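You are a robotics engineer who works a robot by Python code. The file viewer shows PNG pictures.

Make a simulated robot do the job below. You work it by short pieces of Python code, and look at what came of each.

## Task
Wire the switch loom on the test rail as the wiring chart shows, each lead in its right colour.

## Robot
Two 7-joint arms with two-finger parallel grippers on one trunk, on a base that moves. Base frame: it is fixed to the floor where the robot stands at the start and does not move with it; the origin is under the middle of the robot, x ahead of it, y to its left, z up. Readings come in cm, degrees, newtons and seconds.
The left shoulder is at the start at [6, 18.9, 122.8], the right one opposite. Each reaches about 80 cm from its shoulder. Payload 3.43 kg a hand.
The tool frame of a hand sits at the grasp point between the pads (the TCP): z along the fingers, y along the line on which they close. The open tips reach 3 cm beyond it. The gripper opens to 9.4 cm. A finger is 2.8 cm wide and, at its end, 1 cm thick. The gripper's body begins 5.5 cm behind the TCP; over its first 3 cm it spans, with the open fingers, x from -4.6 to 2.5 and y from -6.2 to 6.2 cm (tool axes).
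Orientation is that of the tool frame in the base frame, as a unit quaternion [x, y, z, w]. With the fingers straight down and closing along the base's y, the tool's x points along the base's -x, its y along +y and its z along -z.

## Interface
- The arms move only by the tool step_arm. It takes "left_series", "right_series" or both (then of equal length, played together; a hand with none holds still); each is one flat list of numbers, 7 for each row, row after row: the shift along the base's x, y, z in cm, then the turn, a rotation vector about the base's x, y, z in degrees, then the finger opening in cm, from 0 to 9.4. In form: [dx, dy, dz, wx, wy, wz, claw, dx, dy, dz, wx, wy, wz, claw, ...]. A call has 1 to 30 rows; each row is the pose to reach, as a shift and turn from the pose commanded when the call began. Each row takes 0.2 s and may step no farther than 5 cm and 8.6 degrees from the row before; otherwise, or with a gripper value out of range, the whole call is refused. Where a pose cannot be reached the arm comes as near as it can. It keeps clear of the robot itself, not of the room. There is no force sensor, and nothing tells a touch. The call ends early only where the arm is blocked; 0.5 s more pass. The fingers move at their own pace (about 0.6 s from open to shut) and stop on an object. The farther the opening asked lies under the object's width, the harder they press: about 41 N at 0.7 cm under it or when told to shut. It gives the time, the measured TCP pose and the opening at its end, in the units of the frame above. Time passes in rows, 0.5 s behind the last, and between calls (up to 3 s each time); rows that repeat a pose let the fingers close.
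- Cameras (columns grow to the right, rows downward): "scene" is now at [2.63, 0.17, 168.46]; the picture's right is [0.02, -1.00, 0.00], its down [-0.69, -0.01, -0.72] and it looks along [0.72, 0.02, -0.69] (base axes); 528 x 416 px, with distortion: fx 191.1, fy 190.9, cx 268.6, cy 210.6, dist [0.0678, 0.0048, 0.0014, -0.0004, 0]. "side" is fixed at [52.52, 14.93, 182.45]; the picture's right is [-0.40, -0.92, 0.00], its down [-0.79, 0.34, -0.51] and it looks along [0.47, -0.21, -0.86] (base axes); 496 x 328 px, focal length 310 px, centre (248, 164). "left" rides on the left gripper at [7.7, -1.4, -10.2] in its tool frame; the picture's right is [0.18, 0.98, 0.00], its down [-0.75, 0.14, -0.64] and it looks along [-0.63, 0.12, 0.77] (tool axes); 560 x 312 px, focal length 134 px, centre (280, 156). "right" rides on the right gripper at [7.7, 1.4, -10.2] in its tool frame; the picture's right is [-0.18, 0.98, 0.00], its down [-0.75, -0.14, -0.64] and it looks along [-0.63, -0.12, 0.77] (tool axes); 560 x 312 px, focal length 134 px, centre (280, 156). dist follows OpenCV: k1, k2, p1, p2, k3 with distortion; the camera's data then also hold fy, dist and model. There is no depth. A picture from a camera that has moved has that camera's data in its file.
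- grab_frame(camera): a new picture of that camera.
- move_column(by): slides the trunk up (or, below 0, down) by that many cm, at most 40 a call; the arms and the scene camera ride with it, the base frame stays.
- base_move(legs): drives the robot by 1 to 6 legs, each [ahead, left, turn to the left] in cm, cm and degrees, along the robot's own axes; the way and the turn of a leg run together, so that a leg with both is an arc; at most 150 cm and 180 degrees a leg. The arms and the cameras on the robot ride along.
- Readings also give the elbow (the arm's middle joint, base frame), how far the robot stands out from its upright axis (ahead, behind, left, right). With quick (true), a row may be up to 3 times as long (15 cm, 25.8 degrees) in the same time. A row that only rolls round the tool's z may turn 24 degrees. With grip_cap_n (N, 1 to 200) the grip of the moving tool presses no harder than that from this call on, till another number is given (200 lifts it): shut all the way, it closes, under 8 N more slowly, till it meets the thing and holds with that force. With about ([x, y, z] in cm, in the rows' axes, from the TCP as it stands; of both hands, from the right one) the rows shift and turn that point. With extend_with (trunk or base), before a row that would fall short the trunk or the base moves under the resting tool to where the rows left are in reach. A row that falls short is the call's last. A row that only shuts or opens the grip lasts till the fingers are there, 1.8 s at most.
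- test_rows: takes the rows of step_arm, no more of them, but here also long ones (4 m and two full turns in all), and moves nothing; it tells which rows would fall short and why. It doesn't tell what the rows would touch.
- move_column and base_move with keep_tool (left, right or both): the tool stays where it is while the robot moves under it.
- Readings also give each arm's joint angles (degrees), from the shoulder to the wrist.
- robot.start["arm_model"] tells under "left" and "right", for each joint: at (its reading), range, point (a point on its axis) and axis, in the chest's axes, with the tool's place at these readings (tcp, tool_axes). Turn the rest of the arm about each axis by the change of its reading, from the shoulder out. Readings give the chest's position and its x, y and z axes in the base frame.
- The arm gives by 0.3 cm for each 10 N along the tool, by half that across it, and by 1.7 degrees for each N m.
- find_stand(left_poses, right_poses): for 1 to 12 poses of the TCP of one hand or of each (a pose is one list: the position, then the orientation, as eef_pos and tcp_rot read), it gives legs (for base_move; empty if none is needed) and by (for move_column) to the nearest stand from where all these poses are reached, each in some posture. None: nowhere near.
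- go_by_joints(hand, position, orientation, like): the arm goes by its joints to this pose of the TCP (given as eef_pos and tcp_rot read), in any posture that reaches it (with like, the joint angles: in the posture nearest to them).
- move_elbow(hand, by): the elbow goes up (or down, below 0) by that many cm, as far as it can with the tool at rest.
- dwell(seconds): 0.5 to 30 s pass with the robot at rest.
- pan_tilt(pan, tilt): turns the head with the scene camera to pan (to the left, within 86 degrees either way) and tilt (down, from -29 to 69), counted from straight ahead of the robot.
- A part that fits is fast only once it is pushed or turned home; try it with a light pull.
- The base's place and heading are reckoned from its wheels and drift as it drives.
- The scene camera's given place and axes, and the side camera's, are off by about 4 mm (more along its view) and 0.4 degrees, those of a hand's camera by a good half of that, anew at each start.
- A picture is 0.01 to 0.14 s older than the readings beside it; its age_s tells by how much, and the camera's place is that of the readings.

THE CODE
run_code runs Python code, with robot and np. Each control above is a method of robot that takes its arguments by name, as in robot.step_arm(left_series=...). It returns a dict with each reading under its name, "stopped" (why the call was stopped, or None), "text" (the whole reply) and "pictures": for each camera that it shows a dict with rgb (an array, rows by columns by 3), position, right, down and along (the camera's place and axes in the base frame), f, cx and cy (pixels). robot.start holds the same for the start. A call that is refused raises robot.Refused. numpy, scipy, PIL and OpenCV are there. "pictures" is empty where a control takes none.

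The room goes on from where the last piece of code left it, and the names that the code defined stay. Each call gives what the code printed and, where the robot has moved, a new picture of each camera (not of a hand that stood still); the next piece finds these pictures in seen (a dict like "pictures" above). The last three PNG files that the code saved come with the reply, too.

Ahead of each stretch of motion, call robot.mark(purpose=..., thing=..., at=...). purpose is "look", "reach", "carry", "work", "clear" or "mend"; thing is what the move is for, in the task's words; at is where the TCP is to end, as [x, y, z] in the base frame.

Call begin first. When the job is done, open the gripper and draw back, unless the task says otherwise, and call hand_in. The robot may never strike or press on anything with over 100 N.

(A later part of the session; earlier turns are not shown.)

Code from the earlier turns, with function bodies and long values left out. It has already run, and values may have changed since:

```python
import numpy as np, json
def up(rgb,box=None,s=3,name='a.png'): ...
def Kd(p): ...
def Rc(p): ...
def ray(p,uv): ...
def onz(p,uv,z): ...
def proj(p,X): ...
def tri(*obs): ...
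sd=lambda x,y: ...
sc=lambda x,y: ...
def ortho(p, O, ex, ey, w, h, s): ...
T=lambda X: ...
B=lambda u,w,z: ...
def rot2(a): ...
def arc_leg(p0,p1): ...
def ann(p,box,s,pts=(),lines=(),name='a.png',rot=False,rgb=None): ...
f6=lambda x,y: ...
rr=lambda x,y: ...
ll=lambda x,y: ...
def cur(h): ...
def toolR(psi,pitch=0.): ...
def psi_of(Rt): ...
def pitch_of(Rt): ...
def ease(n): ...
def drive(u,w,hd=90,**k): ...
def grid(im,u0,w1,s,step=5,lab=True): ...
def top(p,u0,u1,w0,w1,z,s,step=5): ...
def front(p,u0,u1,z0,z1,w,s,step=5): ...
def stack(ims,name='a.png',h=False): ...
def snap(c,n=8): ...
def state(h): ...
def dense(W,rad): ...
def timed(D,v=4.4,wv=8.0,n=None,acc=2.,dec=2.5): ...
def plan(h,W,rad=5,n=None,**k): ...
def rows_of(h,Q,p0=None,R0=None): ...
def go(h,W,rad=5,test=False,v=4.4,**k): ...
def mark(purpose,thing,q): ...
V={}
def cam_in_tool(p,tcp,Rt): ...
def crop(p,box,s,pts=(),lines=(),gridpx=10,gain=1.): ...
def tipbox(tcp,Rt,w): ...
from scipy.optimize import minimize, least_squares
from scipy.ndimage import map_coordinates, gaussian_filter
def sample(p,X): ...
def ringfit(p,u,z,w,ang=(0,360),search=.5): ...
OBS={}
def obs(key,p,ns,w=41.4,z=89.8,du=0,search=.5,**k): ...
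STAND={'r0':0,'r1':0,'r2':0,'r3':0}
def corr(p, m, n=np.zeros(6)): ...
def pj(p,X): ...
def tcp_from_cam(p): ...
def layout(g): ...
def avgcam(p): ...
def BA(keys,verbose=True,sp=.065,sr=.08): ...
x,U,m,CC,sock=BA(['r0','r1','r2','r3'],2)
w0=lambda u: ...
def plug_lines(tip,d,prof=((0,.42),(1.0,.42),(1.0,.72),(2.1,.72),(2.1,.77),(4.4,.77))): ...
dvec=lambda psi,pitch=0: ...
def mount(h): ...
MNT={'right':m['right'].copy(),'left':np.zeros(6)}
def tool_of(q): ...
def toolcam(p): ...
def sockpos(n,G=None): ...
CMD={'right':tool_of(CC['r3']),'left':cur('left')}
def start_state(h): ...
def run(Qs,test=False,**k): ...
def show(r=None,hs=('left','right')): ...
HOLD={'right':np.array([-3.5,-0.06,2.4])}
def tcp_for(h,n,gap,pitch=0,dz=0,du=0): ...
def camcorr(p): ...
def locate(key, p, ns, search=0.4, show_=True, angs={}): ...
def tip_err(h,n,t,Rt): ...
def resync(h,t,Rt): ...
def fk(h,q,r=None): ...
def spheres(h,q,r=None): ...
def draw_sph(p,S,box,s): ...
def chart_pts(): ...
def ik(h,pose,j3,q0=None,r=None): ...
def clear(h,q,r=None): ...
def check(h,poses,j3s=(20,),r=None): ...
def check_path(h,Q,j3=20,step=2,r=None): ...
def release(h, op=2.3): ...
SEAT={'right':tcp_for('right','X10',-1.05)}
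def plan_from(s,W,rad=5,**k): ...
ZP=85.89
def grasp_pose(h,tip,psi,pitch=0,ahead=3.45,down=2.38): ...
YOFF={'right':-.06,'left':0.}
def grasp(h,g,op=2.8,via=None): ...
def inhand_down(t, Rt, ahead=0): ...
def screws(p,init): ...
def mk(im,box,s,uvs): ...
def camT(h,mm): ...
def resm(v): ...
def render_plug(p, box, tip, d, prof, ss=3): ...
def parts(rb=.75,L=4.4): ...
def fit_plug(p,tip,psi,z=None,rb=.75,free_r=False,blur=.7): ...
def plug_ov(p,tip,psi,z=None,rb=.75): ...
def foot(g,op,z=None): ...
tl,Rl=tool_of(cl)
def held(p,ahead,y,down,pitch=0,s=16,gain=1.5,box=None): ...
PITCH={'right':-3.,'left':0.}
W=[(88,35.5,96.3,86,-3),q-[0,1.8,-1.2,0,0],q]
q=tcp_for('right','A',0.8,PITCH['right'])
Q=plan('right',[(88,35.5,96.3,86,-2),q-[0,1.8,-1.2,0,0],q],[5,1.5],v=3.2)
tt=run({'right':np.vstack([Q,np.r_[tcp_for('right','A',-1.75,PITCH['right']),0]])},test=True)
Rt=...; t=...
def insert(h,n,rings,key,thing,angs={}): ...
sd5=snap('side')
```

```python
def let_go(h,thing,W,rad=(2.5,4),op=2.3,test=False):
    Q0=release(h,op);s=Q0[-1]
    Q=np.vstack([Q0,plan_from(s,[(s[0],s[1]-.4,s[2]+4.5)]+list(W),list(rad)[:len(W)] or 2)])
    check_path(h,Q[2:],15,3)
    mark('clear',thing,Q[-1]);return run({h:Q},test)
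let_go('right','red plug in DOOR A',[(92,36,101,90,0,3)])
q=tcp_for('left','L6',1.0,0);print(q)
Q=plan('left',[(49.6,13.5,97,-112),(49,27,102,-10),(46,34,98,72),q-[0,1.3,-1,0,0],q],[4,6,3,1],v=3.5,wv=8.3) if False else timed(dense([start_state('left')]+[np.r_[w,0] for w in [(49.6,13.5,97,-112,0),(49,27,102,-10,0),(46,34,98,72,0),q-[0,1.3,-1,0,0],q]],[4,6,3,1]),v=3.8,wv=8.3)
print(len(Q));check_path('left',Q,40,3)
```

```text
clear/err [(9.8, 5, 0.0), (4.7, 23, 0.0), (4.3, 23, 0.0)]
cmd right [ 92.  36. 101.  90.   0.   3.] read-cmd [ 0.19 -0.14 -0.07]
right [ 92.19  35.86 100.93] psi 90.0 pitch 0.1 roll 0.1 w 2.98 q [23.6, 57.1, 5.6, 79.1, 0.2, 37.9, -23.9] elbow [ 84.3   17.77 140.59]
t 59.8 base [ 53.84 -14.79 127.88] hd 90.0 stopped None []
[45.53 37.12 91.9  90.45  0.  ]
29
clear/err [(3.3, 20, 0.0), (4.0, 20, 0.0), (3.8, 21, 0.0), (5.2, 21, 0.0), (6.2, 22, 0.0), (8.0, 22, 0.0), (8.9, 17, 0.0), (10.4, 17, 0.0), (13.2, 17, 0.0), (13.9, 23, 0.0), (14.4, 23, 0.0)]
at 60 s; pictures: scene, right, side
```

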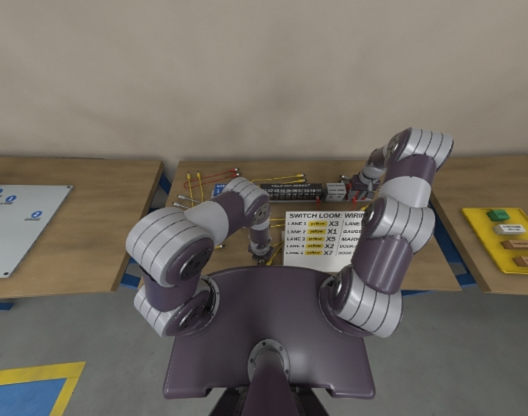

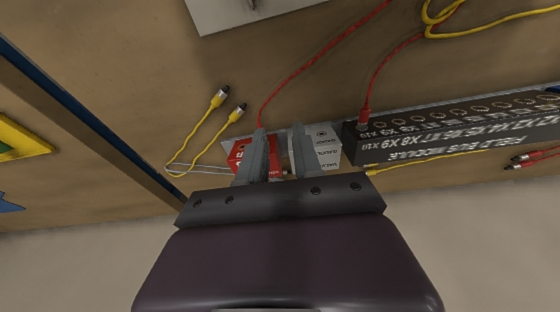

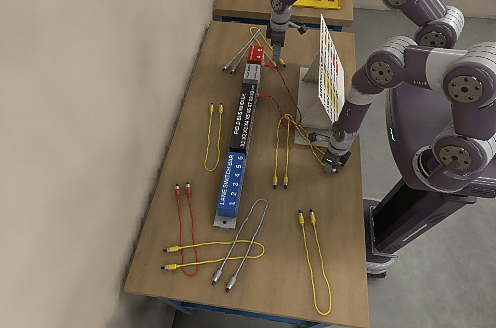

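```python
def plan(h,W,rad=5,n=None,**k): return plan_from(start_state(h),W,rad,n=n,**k)
Q=plan('left',[(50,14,96,-110,0),(51.3,27.5,99,-5),(47.5,33.5,96.5,72),q-[0,1.3,-1,0,0],q],[4,6,3,1],v=3.8,wv=8.3)
print(len(Q));check_path('left',Q,40,3)
tt=run({'left':Q},test=True)
if 'every row' in tt['text']:
    mark('carry','yellow lead to LANE 6',q);run({'left':Q})
    t,Rt=locate('l4',snap('left'),['L1','L2','L3','L4','X1','X2','X3','X4','X5'])
    print('tip-socket',tip_err('left','L6',t,Rt))
    sd5=snap('side');stack([held(V['l4'],3.52,.03,2.36,0,s=9,box=(200,95,360,195)),top(sd5,30,90,0,45,ZP,16)])
```

```text
29
clear/err [(3.3, 20, 0.0), (3.1, 20, 0.0), (2.9, 21, 0.0), (4.6, 15, 0.0), (5.2, 15, 0.0), (6.7, 15, 0.0), (7.6, 17, 0.0), (9.4, 17, 0.0), (12.5, 23, 0.0), (13.9, 23, 0.0), (14.4, 23, 0.0)]
TEST left hand would fall short: row 25, 26, 27, 28, 29 (row 25: joint 7 at its end (1 is at the shoulder); short by 0.7 cm and 186.0 degrees; another posture of the arm reaches the last pose; with extend_with the robot looks for a place from which the rows are in reach)
at 60 s; pictures: scene, side
```

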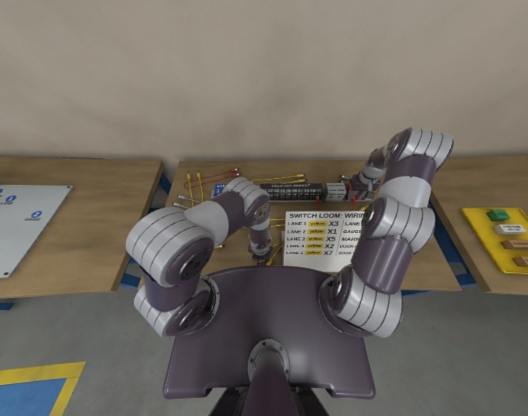

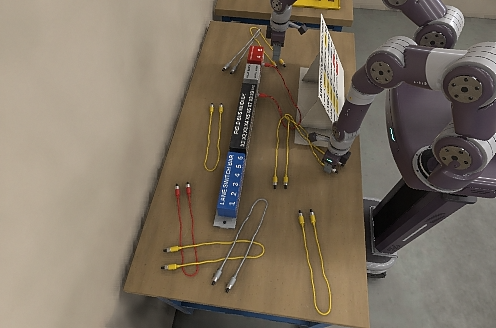

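```python
def rows_of(h,Q,p0=None,R0=None):
    if p0 is None: p0,R0=cur(h)
    out=[];prev=np.zeros(3)
    for q_ in Q:
        rv=(toolR(q_[3],q_[4])*R0.inv()).as_rotvec(degrees=True);a=np.linalg.norm(rv)
        if a>90:
            alt=rv*(1-360/a)
            if np.linalg.norm(alt-prev)<np.linalg.norm(rv-prev): rv=alt
        prev=rv;out+=[*(B(*q_[:3])-p0),*rv,min(9.4,max(0,q_[5]))]
    return [round(float(x),3) for x in out]
tt=run({'left':Q},test=True)
if 'every row' in tt['text']:
    mark('carry','yellow lead to LANE 6',q);run({'left':Q})
    t,Rt=locate('l4',snap('left'),['L1','L2','L3','L4','X1','X2','X3','X4','X5'])
    print('tip-socket',tip_err('left','L6',t,Rt))
    sd5=snap('side');stack([held(V['l4'],3.52,.03,2.36,0,s=9,box=(200,95,360,195)),top(sd5,30,90,0,45,ZP,16)])
```

```text
TEST every row is in reach
cmd left [45.53 37.12 91.9  90.45  0.    0.  ] read-cmd [ 0.06 -0.03 -0.06]
left [45.59 37.09 91.84] psi 90.5 pitch 0.3 roll 0.1 w 1.34 q [-13.0, 69.9, 5.9, 76.8, -0.2, 27.0, 13.6] elbow [ 41.95  21.79 134.86]
t 66.2 base [ 53.84 -14.79 128.89] hd 90.0 stopped None []
   L1 [0.19 0.03] 0.37;   L2 [ 0.21 -0.  ] 0.32;   L3 [ 0.19 -0.03] 0.28;   L4 [ 0.18 -0.03] 0.51;   X1 [ 0.03 -0.02] 0.38;   X2 [-0.02 -0.03] 0.43;   X3 [-0.05 -0.02] 0.41;   X4 [-0.1  -0.02] 0.51;   X5 [-0.14 -0.01] 0.51;
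 l4 tool [45.46 37.02 91.96] psi 90.36 pitch 0.35 minus cmd [-0.07 -0.1   0.06] res 2.1
tip-socket [-0.05 -1.09  0.08]
at 66 s; pictures: scene, left, side, a.png
```

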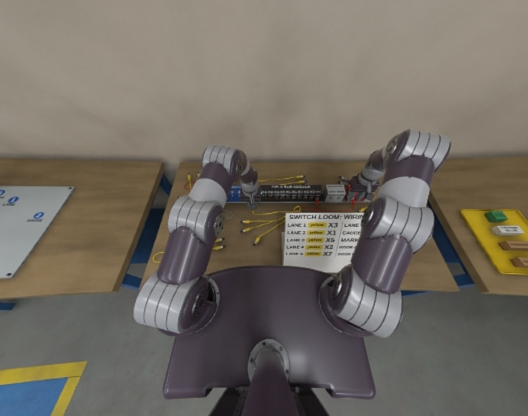

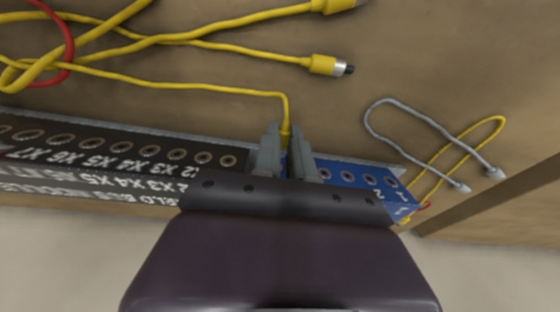

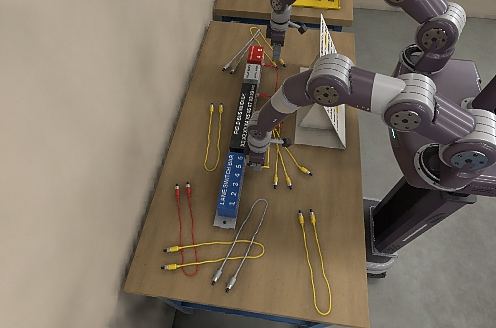

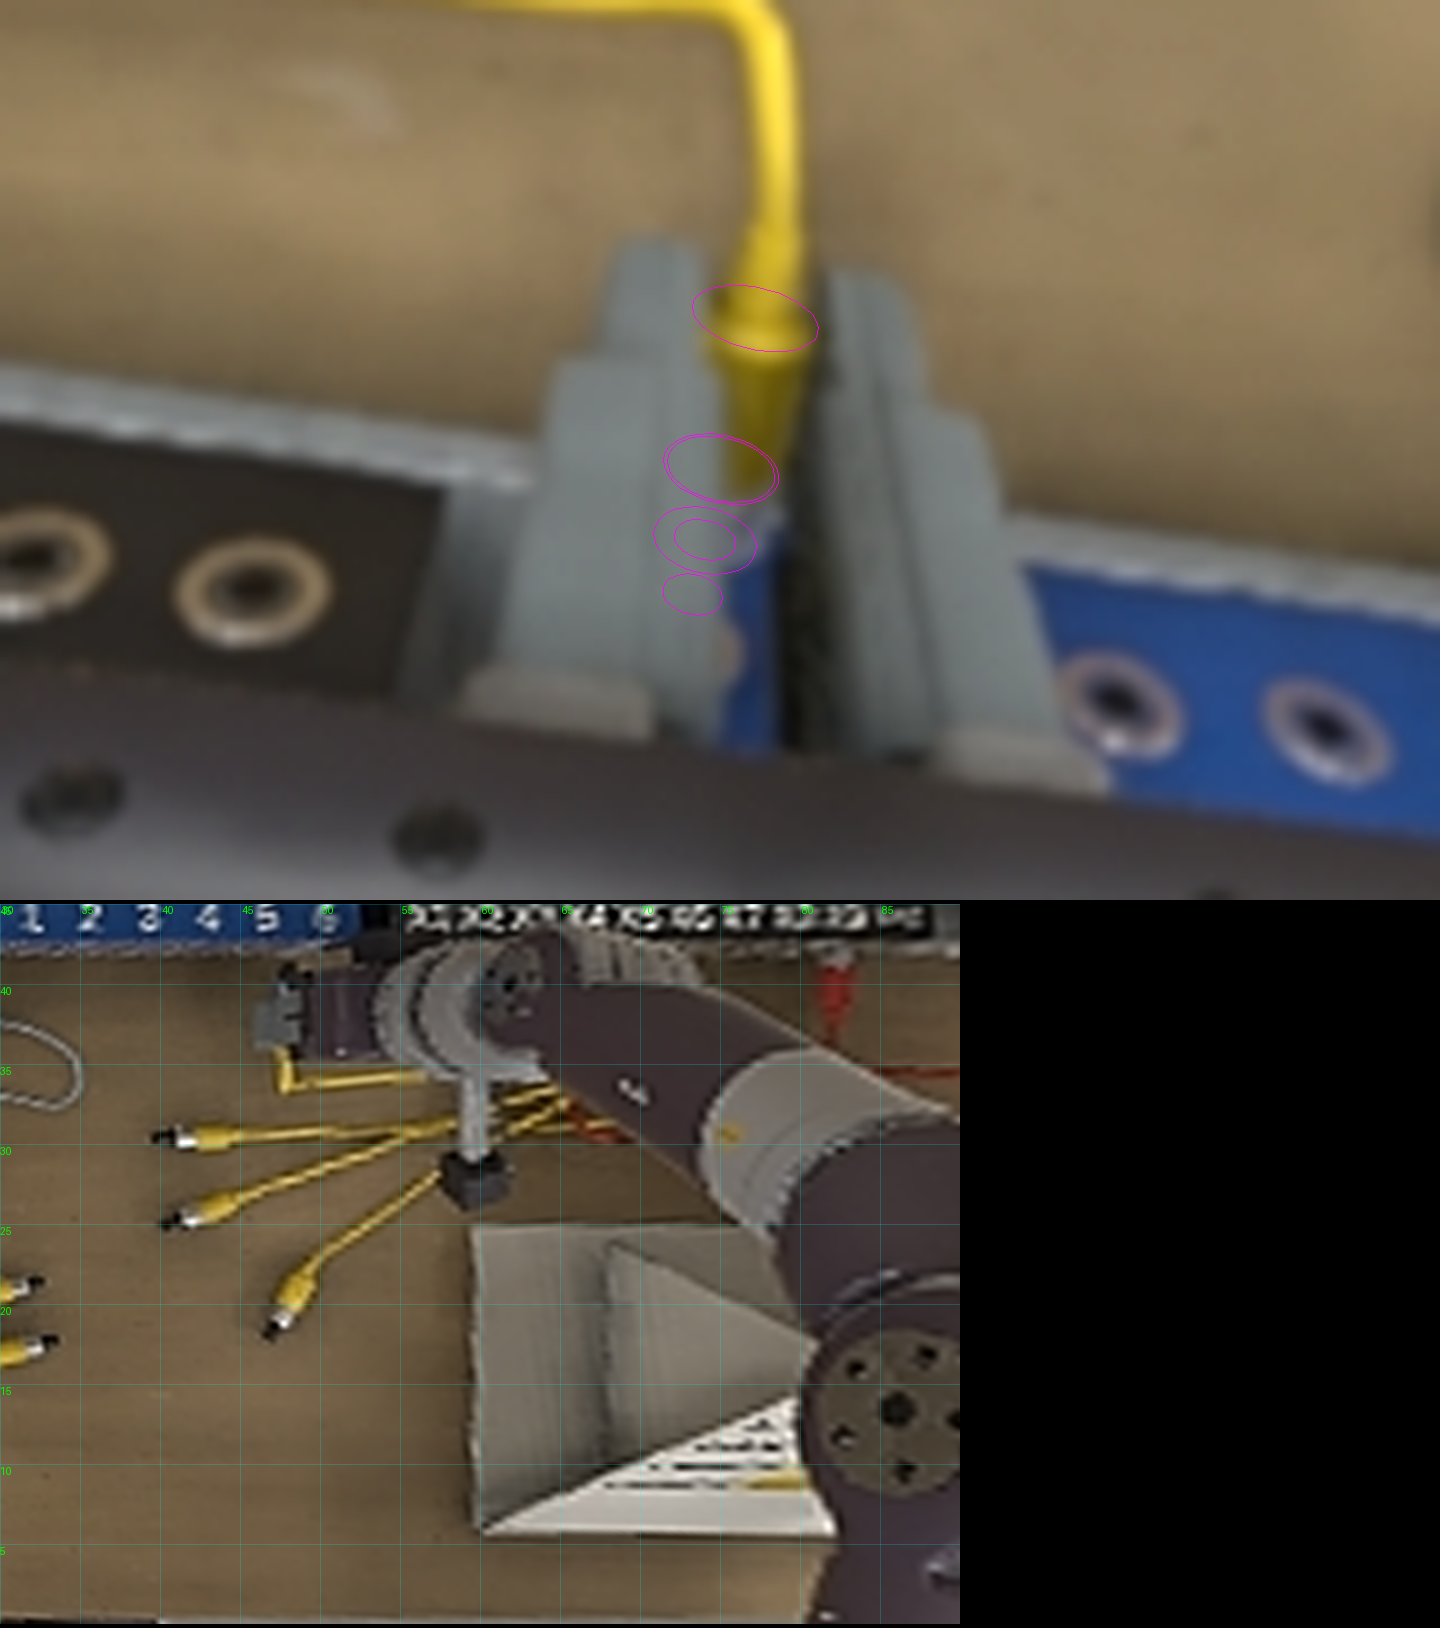

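```python
V['l4']=snap('left',24)
stack([held(V[k],3.52,.03,2.36,0,s=16,gain=g_) for k,g_ in(('l3',2.2),('l4',1.4))],h=True)
def profile(p,hold,pitch=0,s0=-.3,s1=6.5):
    q=toolcam(p);a=np.radians(pitch);d=np.array([np.cos(a),0,np.sin(a)]);nrm=np.array([-np.sin(a),0,np.cos(a)]);tip=np.array([-hold[0],hold[1],-hold[2]])
    sg=1 if p['cam']=='left' else -1
    ss=np.arange(s0,s1,.1);X=np.array([[tip-d*s+.75*(np.cos(t)*nrm+np.sin(t)*np.array([0,sg,0])) for t in(0,.15,.3)] for s in ss])
    return ss,sample(q,X).mean(1)
ims=[]
for k,h in(('l3','left'),('l4','left')):
    ss,S=profile(V[k],HOLD[h]);print(k);print(np.c_[ss,S][::2].round(1).T)
```

```text
l3
[[ -0.3  -0.1   0.1   0.3   0.5   0.7   0.9   1.1   1.3   1.5   1.7   1.9   2.1   2.3   2.5   2.7   2.9   3.1   3.3   3.5   3.7   3.9   4.1   4.3
    4.5   4.7   4.9   5.1   5.3   5.5   5.7   5.9   6.1   6.3]
 [ 39.8  40.6  42.1  42.6  44.3  45.7  45.3  56.   85.1 107.8 127.9 143.2 138.8 107.7  88.9  83.2  76.3  69.1  63.7  60.4  57.7  55.2  57.8  62.3
   66.8  64.4  62.8  66.5  70.3  72.5  68.3  71.2  79.6  83.9]
 [ 38.3  38.8  39.6  40.6  41.9  42.9  42.9  54.8  85.3 108.3 128.4 143.1 136.7 100.8  77.6  70.5  63.   56.   50.4  46.8  43.4  41.3  42.9  47.2
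   51.3  49.7  48.1  51.8  54.9  57.5  54.2  57.9  65.4  69.5]
 [ 33.2  33.2  34.   34.7  35.7  36.6  37.3  51.2  83.2 107.1 127.8 142.2 131.5  84.   46.8  33.7  26.5  19.7  14.5  10.8   6.8   2.4   2.2   3.7
    6.8   5.5   4.2   6.9   8.9  10.5   8.8  11.9  16.7  18.3]]
l4
[[ -0.3  -0.1   0.1   0.3   0.5   0.7   0.9   1.1   1.3   1.5   1.7   1.9   2.1   2.3   2.5   2.7   2.9   3.1   3.3   3.5   3.7   3.9   4.1   4.3
    4.5   4.7   4.9   5.1   5.3   5.5   5.7   5.9   6.1   6.3]
 [ 69.   70.4  71.   71.3  71.3  69.5  67.4  66.9  69.6  70.4  68.7  66.9  70.5  67.8  65.5  65.1  65.3  66.3  67.6  70.2  73.5  75.2  78.8 109.2
  134.  120.9 115.3 119.8 121.1 125.3 123.1 112.  103.7  99.1]
 [ 72.8  73.9  74.4  75.1  75.8  74.5  72.3  71.5  73.1  73.5  71.8  69.6  71.6  65.3  59.8  57.6  57.4  57.5  58.   60.   63.2  64.5  66.9  94.
  116.1 102.4  98.  102.6 103.8 107.8 105.8  95.6  88.3  84.4]
 [ 72.7  73.6  75.2  76.8  78.4  78.4  77.   75.7  76.9  76.5  74.9  72.7  71.5  55.   36.9  25.9  20.   16.4  13.8  11.9  11.7   9.9   7.   22.3
   33.1  20.4  22.4  29.7  30.5  33.4  35.6  36.6  39.4  42.1]]
at 66 s; pictures: a.png
```

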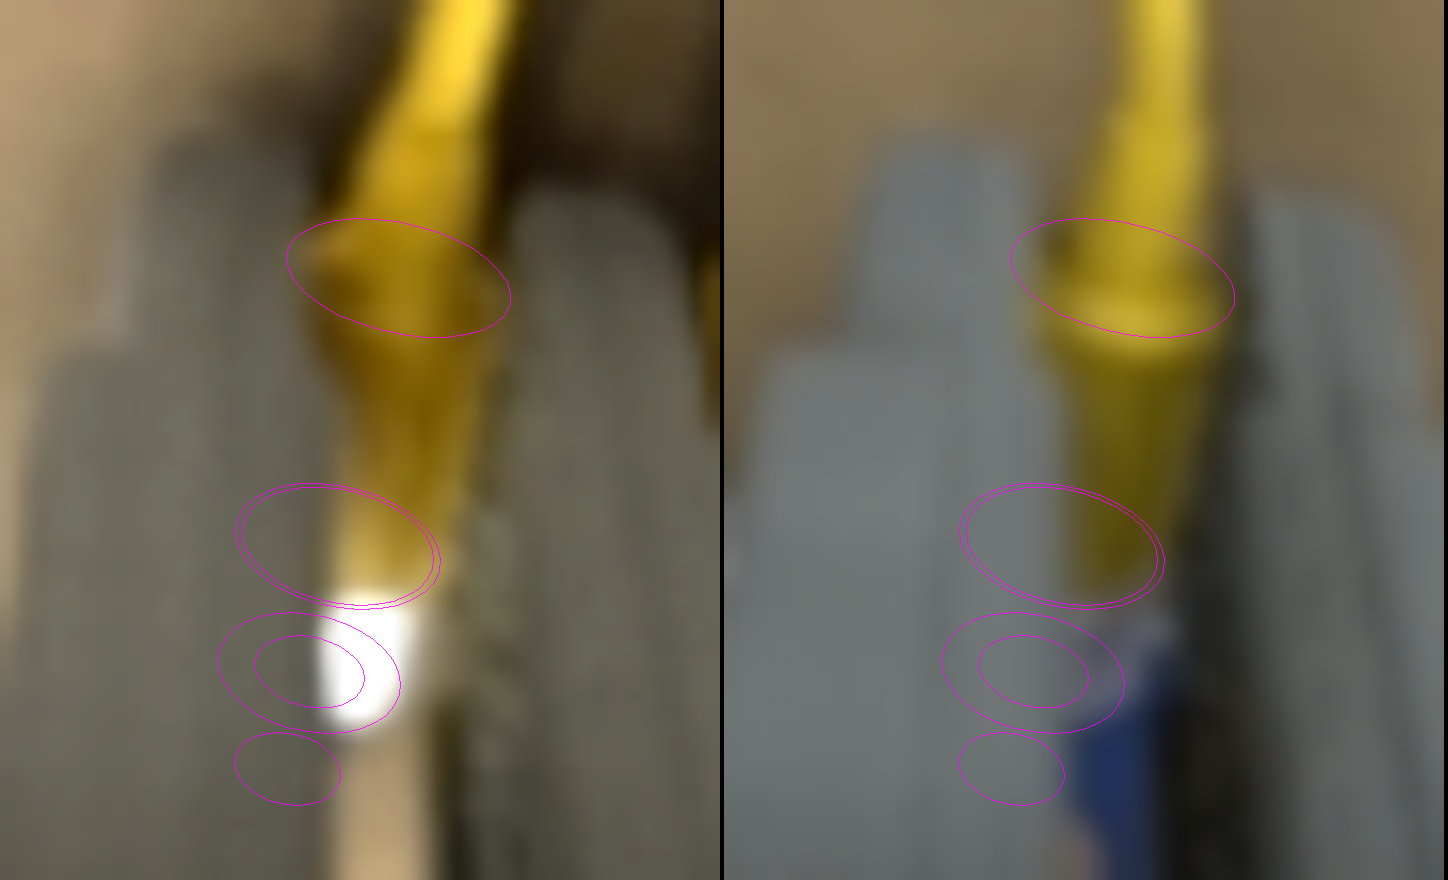

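```python
t,Rt=locate('l4',V['l4'],['L1','L2','L3','X1','X2','X3','X4','X5','X6'],show_=False);OBS.pop(('l4','L4'),None)
PRI={'right':(MNT['right'].copy(),np.array([.04,.06,.08,.12,.12,.14])),'left':(MNT['left'].copy(),np.array([.04,.06,.09,.18,.17,.15]))}
def BA(keys,verbose=True,sp=.07,sr=.09):
    cams=sorted({OBS[k][0]['cam'] for k in OBS if k[0] in keys});st=sorted({STAND[k] for k in keys})
    x0=np.r_[28.47,51.44,85.43,96.37, 41.8,.8,89.54,4.55, np.concatenate([MNT[c] for c in cams]),np.zeros(6*len(keys)+3*(len(st)-1))]
    IT={k:[(nm,v) for (kk,nm),v in OBS.items() if kk==k] for k in keys};PC={k:avgcam(IT[k][0][1][0]) for k in keys}
    def unpack(x):
        m={c:x[8+6*i:14+6*i] for i,c in enumerate(cams)};o=8+6*len(cams)
        n={k:x[o+6*i:o+6+6*i] for i,k in enumerate(keys)};o+=6*len(keys)
        s={st[0]:np.zeros(3)};s.update({k:x[o+3*i:o+3+3*i] for i,k in enumerate(st[1:])})
        U=layout(x[:4]);U['B']=U['A']+x[7];return U,m,n,s
    def pos(x,u,s): return B(u+s[0],x[4]+s[1]+(x[5]+s[2])/100*(u-65),x[6])
    def res(x):
        U,m,n,s=unpack(x);out=[]
        for k in keys:
            it=IT[k];p=PC[k];q=corr(p,m[p['cam']],n[k])
            X=np.array([pos(x,U[nm],s[STAND[k]]) for nm,v in it]);uv=np.array([v[1] for nm,v in it])
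            sc_=p['f']/((X-q['position'])@q['along'])
            out+=list(((pj(q,X)-uv)/np.hypot(.15,.012*sc_)[:,None]).ravel());out+=list(n[k]/np.r_[[sp]*3,[sr]*3])
        for c in cams: out+=list((m[c]-PRI[c][0])/PRI[c][1])
        out+=list((x[:4]-x0[:4])/2)+[(x[7]-4.55)/.2]
        return np.array(out)
    o=least_squares(res,x0,loss='soft_l1');x=o.x;U,m,n,s=unpack(x);sd_=np.sqrt(np.diag(np.linalg.inv(o.jac.T@o.jac)))
    if verbose:
        print('rms',np.sqrt((o.fun**2).mean()),'layout',np.round(x[:4],3).tolist(),'w,slope,z,pB',x[4:8],sd_[4:8])
        for i,c in enumerate(cams): print(c,m[c],sd_[8+6*i:14+6*i])
        if verbose>1:
            for k in keys: print(k,n[k])
        print(s)
    CCn={k:corr(PC[k],m[PC[k]['cam']],n[k]) for k in keys}
    return x,U,m,CCn,s
x,U,m,CCn,s_=BA(['r0','r1','r2','r3','r4','r5','r9','r10','r11','r12','r13b','l4'],2)
```

```text
l4 tool [45.47 37.02 91.96] psi 90.36 pitch 0.35 minus cmd [-0.06 -0.1   0.06] res 1.7
rms 0.4016870610918736 layout [28.503, 51.493, 85.499, 96.482] w,slope,z,pB [41.84  0.83 89.46  4.58] [0.04 0.15 0.07 0.03]
left [-0.23  0.01  0.01  0.22 -0.2   0.2 ] [0.04 0.05 0.08 0.17 0.11 0.09]
right [ 0.02 -0.16 -0.09 -0.04 -0.15 -0.21] [0.03 0.05 0.06 0.08 0.06 0.07]
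r0 [-0.02  0.01 -0.01 -0.01  0.    0.  ]
r1 [ 0.06  0.04  0.   -0.03  0.04  0.  ]
r2 [ 0.01 -0.03  0.03  0.01 -0.   -0.01]
r3 [-0.04 -0.07  0.12  0.03 -0.04 -0.04]
r4 [-0.    0.1  -0.11 -0.03 -0.01  0.02]
r5 [-0.06 -0.04  0.03  0.02 -0.03  0.07]
r9 [ 0.   -0.04  0.03  0.02 -0.   -0.  ]
r10 [-0.    0.01 -0.02 -0.    0.02 -0.  ]
r11 [-0.01 -0.02 -0.04  0.01  0.02 -0.01]
r12 [ 0.03  0.    0.02 -0.01 -0.04 -0.04]
r13b [ 0.04  0.03 -0.03 -0.01  0.04 -0.  ]
l4 [ 0.06 -0.01 -0.04  0.01 -0.02 -0.01]
{0: array([0., 0., 0.])}
at 66 s; pictures: none, as the robot has not moved
```

```python
GEO=dict(U=dict(U),w=x[4],slope=x[5],z=x[6]);MNT={c:m[c].copy() for c in m};ZP=GEO['z']-3.65
HOLD['left']=np.array([-3.42,.03,2.46]);PITCH['left']=1.5
RL=['L1','L2','L3','X1','X2','X3','X4','X5','X6']
t,Rt=locate('l4',V['l4'],RL,show_=False);print(tip_err('left','L6',t,Rt));resync('left',t,Rt)
insert('left','L6',RL,'l5','yellow plug into LANE 6')
stack([held(V[list(V)[-1]],3.42,.03,2.46,-3,s=9,box=(200,95,360,195))])
```

```text
l4 tool [45.5  37.11 91.84] psi 90.44 pitch 0.34 minus cmd [-0.03 -0.01 -0.06] res 1.6
[-0.06 -1.13 -0.06]
cmd left [45.55 39.04 91.83 90.48  1.5   0.  ] read-cmd [ 0.02 -0.49 -0.07]
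left [45.57 38.55 91.76] psi 90.6 pitch 0.7 roll 0.3 w 1.34 q [-12.8, 72.5, 4.4, 72.5, -0.7, 29.7, 14.1] elbow [ 41.81  21.79 133.78]
t 67.5 base [ 53.84 -14.8  128.86] hd 90.0 stopped None []

 l5a tool [45.57 38.64 91.78] psi 90.60 pitch 0.80 minus cmd [ 0.01 -0.41 -0.06] res 1.2
tip-socket [-0.01  0.41 -0.1 ]
cmd left [45.56 38.99 91.83 90.48  1.5   0.  ] read-cmd [-0.08  0.28  0.03]
left [45.48 39.28 91.86] psi 90.6 pitch 1.3 roll 0.0 w 1.34 q [-12.7, 72.6, 4.4, 72.0, -0.9, 29.6, 14.1] elbow [ 41.69  21.81 134.04]
t 69.0 base [ 53.85 -14.77 128.85] hd 90.0 stopped None []

 l5b tool [45.56 39.16 91.77] psi 90.63 pitch 1.31 minus cmd [ 0.    0.17 -0.06] res 1.0
tip-socket after pull [-0.01  0.96 -0.08]
at 69 s; pictures: scene, left, side, a.png
```

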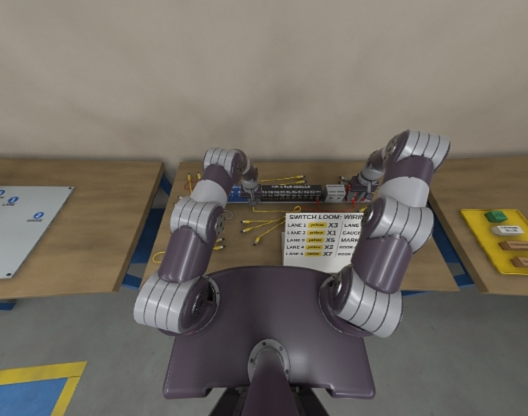

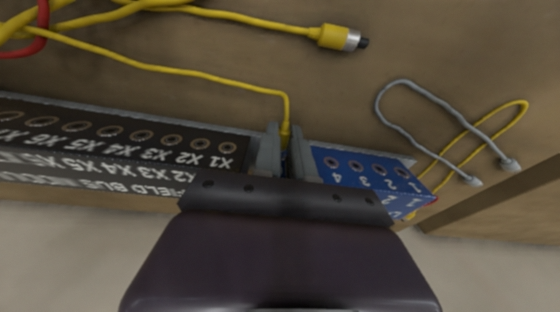

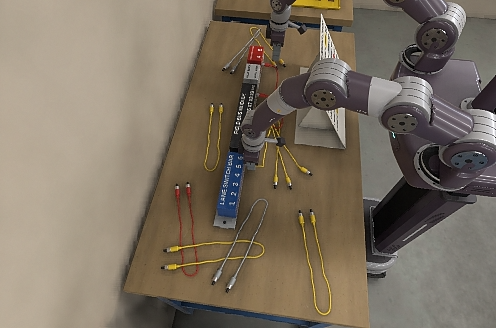

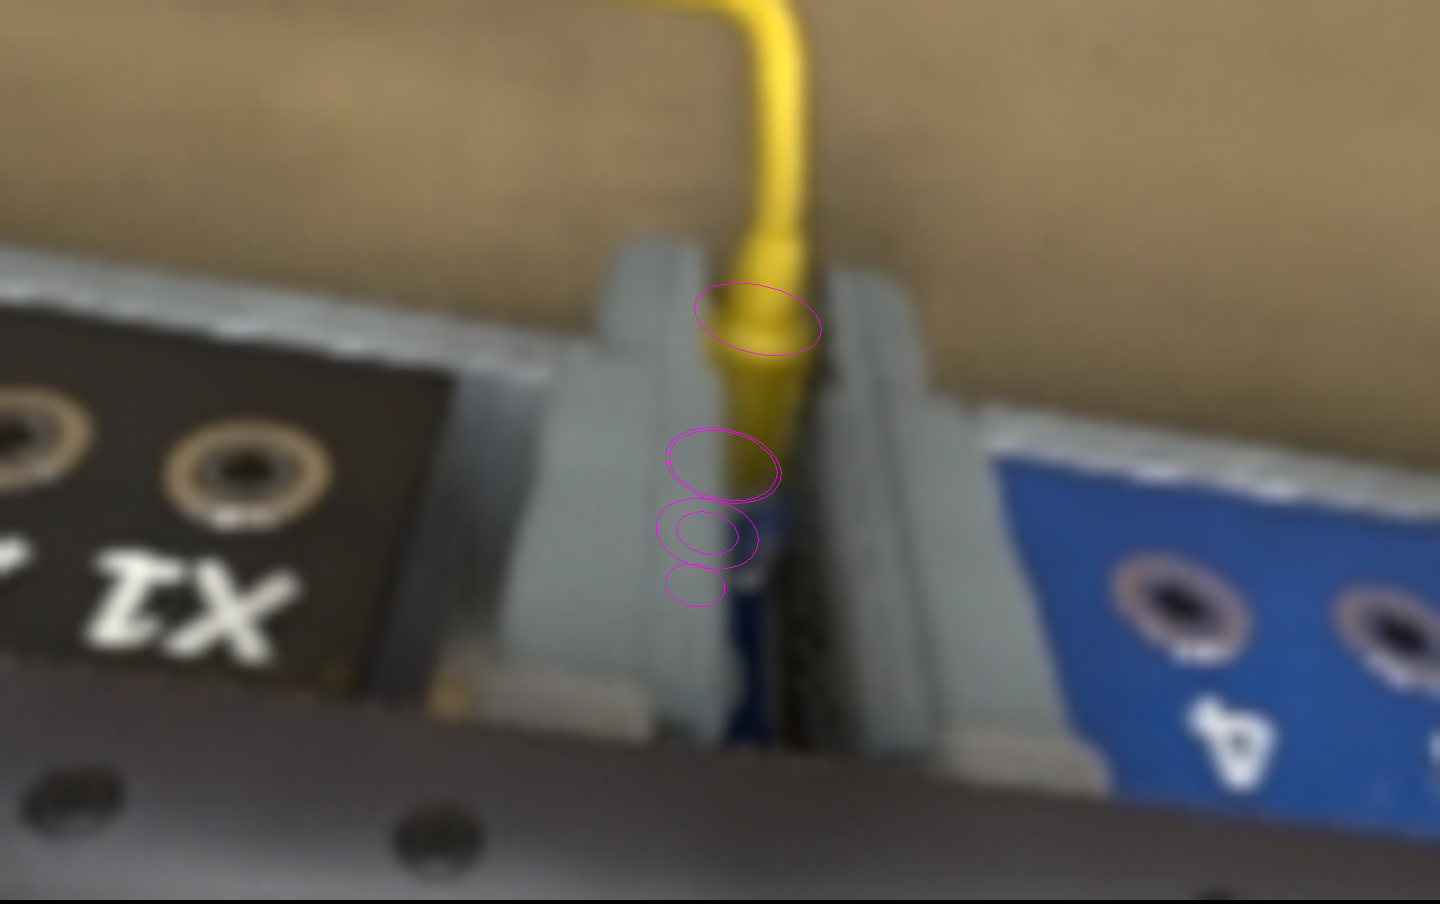

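```python
def let_go(h,thing,nxt,W,rad=(2.5,4,4,4),op=2.3,test=False,up=4.5):
    Q0=release(h,op);s=Q0[-1]
    Q=plan_from(s,[(s[0],s[1]-.3,s[2]+up)]+list(W),list(rad)[:len(W)] or 2,wv=8.3)
    check_path(h,Q,15,3);print(len(Q),'rows')
    if test: return run({h:np.vstack([Q0,Q])[:30]},True)
    mark('clear',thing,Q0[-1]+[0,0,up,0,0,0]);run({h:Q0})
    mark('reach',nxt,Q[-1]);return run({h:Q})
def look(h,key,tips,rings=(),box=None,z=None,blur=None,s=26):
    p=snap(h,10);V[key]=p
    if rings: t,Rt=locate(key,p,rings,show_=False);c=CC[key]
    else: c=camcorr(p);CC[key]=c;t,Rt=tool_of(c);print('tool',T(t),'minus cmd',T(t)-T(CMD[h][0]))
    resync(h,t,Rt);out=[];L=[]
    for tip,psi in tips:
        tp,ps=fit_plug(c,tip,psi,z,blur=blur or (1. if h=='left' else .7));out.append((tp,ps));L+=plug_ov(c,tp,ps,z)
    tc=T(t);box=box or (tc[0]-14,tc[0]+14,tc[1]-12,tc[1]+12)
    stack([top(c,*box,z or ZP,s,2),crop(c,(235,75,325,165),7,lines=L,gridpx=0,gain=1.3)],h=True)
    return out
let_go('left','yellow plug in LANE 6','second yellow lead, first plug',[(43.6,30.6,95,180,0,3)])
f=look('left','l6',[((39.3,30.4),181)],box=(34,76,16,42))
```

```text
clear/err [(15.1, 23, 0.0), (11.7, 23, 0.0), (10.5, 23, 0.0), (10.9, 23, 0.0), (12.2, 23, 0.0), (12.3, 23, 0.0)]
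14 rows
cmd left [45.55 39.15 91.83 90.48  1.5   2.3 ] read-cmd [-0.08  0.12  0.08]
left [45.48 39.28 91.91] psi 90.6 pitch 1.3 roll 0.2 w 2.38 q [-12.7, 72.7, 4.3, 71.9, -0.9, 29.8, 14.1] elbow [ 41.69  21.81 134.04]
t 70.4 base [ 53.84 -14.8  128.98] hd 90.0 stopped None []
cmd left [ 43.6  30.6  95.  180.    0.    3. ] read-cmd [0.07 0.11 0.04]
left [43.67 30.71 95.04] psi 180.0 pitch 0.4 roll 0.1 w 3.03 q [-12.7, 54.5, 14.7, 93.9, -1.0, 17.0, 103.8] elbow [ 41.34  19.49 140.73]
t 73.8 base [ 53.84 -14.79 128.98] hd 90.0 stopped None []
tool [43.6  30.68 94.97] minus cmd [ 0.    0.08 -0.03]
plug tip [39.61 30.08] psi 184.8 [] cost 0.097
at 74 s; pictures: scene, left, side, a.png
```

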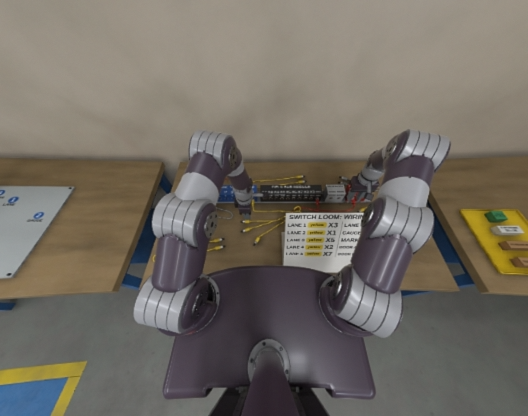

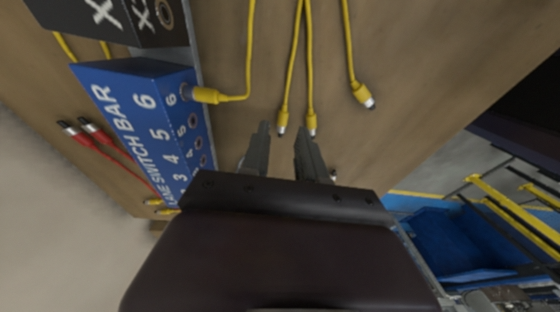

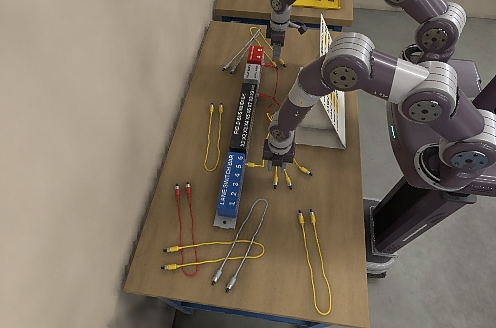

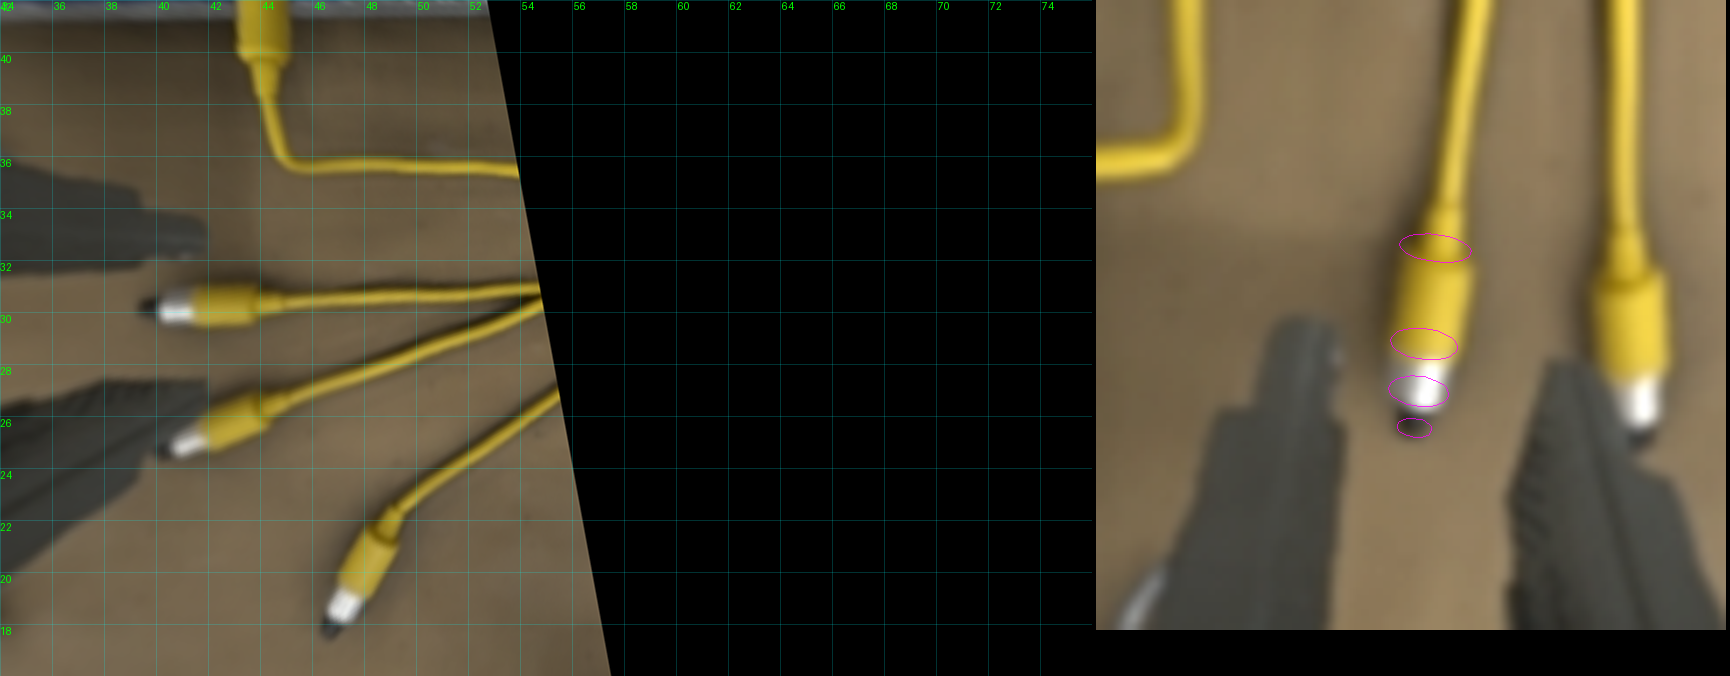

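```python
def after_grasp(h,key,rings,ahead=3.45,pitch=0,z=None):
    p=snap(h,12);V[key]=p
    if rings: t,Rt=locate(key,p,rings,show_=True)
    else: CC[key]=camcorr(p);t,Rt=tool_of(CC[key]);print('tool',T(t),'minus cmd',T(t)-T(CMD[h][0]))
    dn=inhand_down(t,Rt,ahead);HOLD[h]=np.array([-ahead,YOFF[h],dn]);print('down',dn)
    edges(p,h);return t,Rt
def edges(p,h,pitch=0):
    ss,S=profile(p,HOLD[h],pitch,1.2,5.6);sat=(S.max(1)-S.min(1))/(S.max(1)+5);L=np.log(S.sum(1)+10)
    i=(ss>1.5)&(ss<3.2);g=np.gradient(gaussian_filter(sat,1.));k=np.argmax(np.where(i,g,-9))
    j=(ss>3.7)&(ss<5);g2=np.gradient(gaussian_filter(L,1.));k2=np.argmax(np.where(j,g2,-9))
    sub=lambda g,k:ss[k]+.1*.5*(g[k-1]-g[k+1])/(g[k-1]-2*g[k]+g[k+1])
    print('edges: nut/body %.2f rear %.2f'%(sub(g,k),sub(g2,k2)))
_h=dict(HOLD)
HOLD['right']=np.array([-3.5,-.06,2.4]);[edges(V[k],'right') for k in('r2','r3','r4','r9')]
HOLD['right']=np.array([-3.23,-.06,2.36]);[edges(V[k],'right',3) for k in('r11','r12','r13b')]
HOLD['left']=np.array([-3.52,.03,2.36]);[edges(V[k],'left') for k in('l3','l4','l5b')]
g=grasp_pose('left',(39.55,30.12),183,0,3.45,2.42);print(g)
mark('reach','second yellow lead, first plug',g)
grasp('left',g,2.8)
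t,Rt=after_grasp('left','l7',['L4','L5'])
stack([held(V['l7'],3.45,.03,HOLD['left'][2],0,s=16,gain=1.5),front(CC['l7'],30,55,85,95,41.65,30,1)],h=True)
```

```text
edges: nut/body 2.29 rear 4.26
edges: nut/body 2.28 rear 4.23
edges: nut/body 2.27 rear 4.22
edges: nut/body 2.26 rear 4.23
edges: nut/body 2.29 rear 4.23
edges: nut/body 2.23 rear 4.22
edges: nut/body 2.26 rear 4.22
edges: nut/body 2.39 rear 4.30
edges: nut/body 2.41 rear 4.29
edges: nut/body 2.45 rear 4.28
[ 42.99  30.33  88.23 183.     0.  ]
7 rows
cmd left [ 42.99  30.33  88.23 183.     0.     0.  ] read-cmd [ 0.02 -0.13  0.05]
left [43.01 30.2  88.28] psi -176.9 pitch 0.2 roll -0.2 w 1.36 q [-12.0, 64.6, 16.6, 86.8, -1.1, 11.8, 106.2] elbow [ 41.02  21.17 134.64]
t 75.6 base [ 53.84 -14.79 128.98] hd 90.0 stopped None []
   L4 [-0.13 -0.15] 0.29;   L5 [-0.14 -0.15] 0.19;
 l7 tool [43.13 30.25 88.4 ] psi -176.92 pitch 0.18 minus cmd [ 0.14 -0.08  0.16] res 0.1
down 2.5949190235601933
edges: nut/body 2.28 rear 4.67
at 76 s; pictures: scene, left, side, a.png
```

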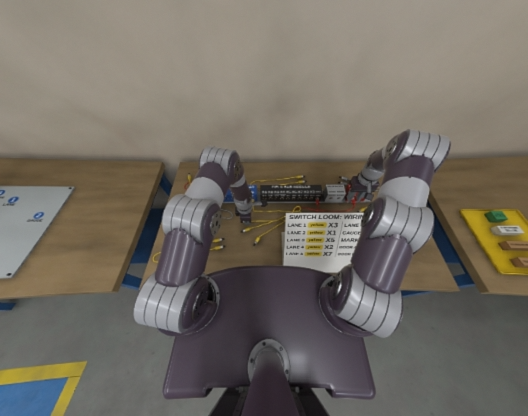

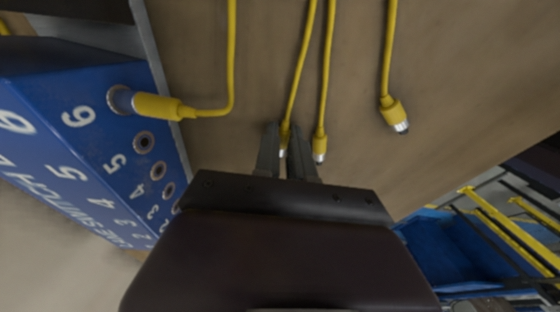

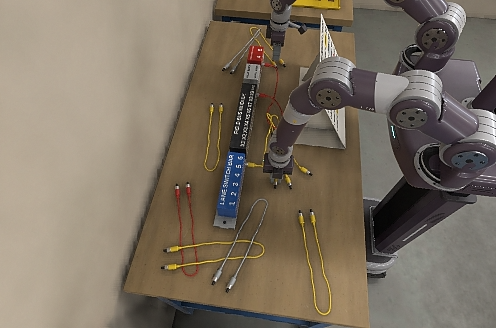

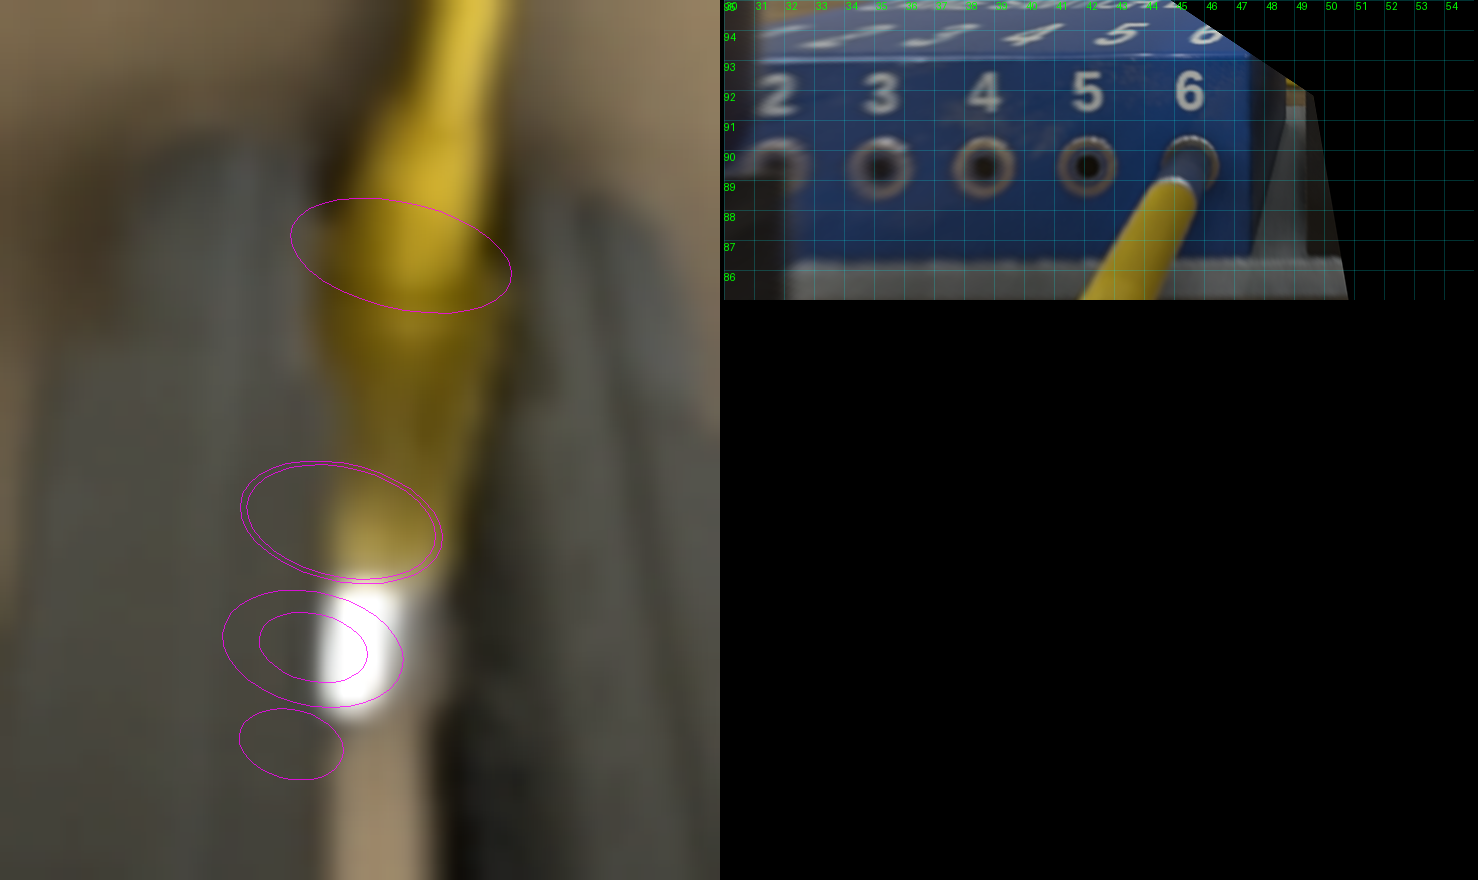

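```python
def carry(h,n,thing,via,rings,key,rad=None,gap=.9,v=3.6,angs={}):
    q=tcp_for(h,n,gap,PITCH[h]);W=list(via)+[q-[0,1.3,-1.3,0,0],q]
    Q=plan(h,W,rad or [3]*len(via)+[1],v=v,wv=8.3);print(len(Q),'rows');check_path(h,Q,15,3)
    tt=run({h:Q},test=True)
    if 'every row' not in tt['text']: return None
    mark('carry',thing,q);r=run({h:Q})
    if r['stopped']: return None
    return aim(h,n,rings,key,angs)
def aim(h,n,rings,key,angs={}):
    t,Rt=locate(key,snap(h,12),rings,angs=angs);resync(h,t,Rt);print('tip-socket',tip_err(h,n,t,Rt));edges(V[key],h,-PITCH[h])
    H=HOLD[h];stack([held(V[key],-H[0],H[1],H[2],-PITCH[h],s=8,box=(190,90,370,195))]);return t,Rt
HOLD['left']=np.array([-3.42,.03,2.46]);PITCH['left']=0
carry('left','L5','second yellow lead to LANE 5',[(43,30.5,93.5,175),(42.3,33.5,95.5,105)],['L1','L2','L3','X1','X2','X3','X4'],'l8')
```

```text
14 rows
clear/err [(13.8, 9, 0.0), (11.5, 23, 0.0), (10.8, 23, 0.0), (12.5, 23, 0.0), (16.7, 23, 0.0), (17.1, 23, 0.0)]
TEST every row is in reach
cmd left [42.17 37.33 91.92 90.48  0.    0.  ] read-cmd [-0.   -0.09 -0.06]
left [42.16 37.24 91.86] psi 90.4 pitch 0.1 roll 0.4 w 1.36 q [-9.2, 67.0, 10.4, 75.5, -0.7, 26.9, 10.2] elbow [ 39.8   21.88 135.28]
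t 78.8 base [ 53.84 -14.79 128.98] hd 90.0 stopped None []
   L1 [-0.03  0.09] 0.36;   L2 [-0.07  0.09] 0.31;   L3 [-0.04  0.03] 0.41;   X1 [-0.17  0.  ] 0.38;   X2 [-0.18 -0.01] 0.45;   X3 [-0.2  -0.02] 0.46;   X4 [-0.22 -0.03] 0.54;
 l8 tool [42.25 37.2  92.  ] psi 90.42 pitch 0.00 minus cmd [ 0.08 -0.12  0.07] res 1.8
tip-socket [ 0.08 -1.02  0.07]
edges: nut/body 2.37 rear 4.18
at 79 s; pictures: scene, left, side, a.png
```

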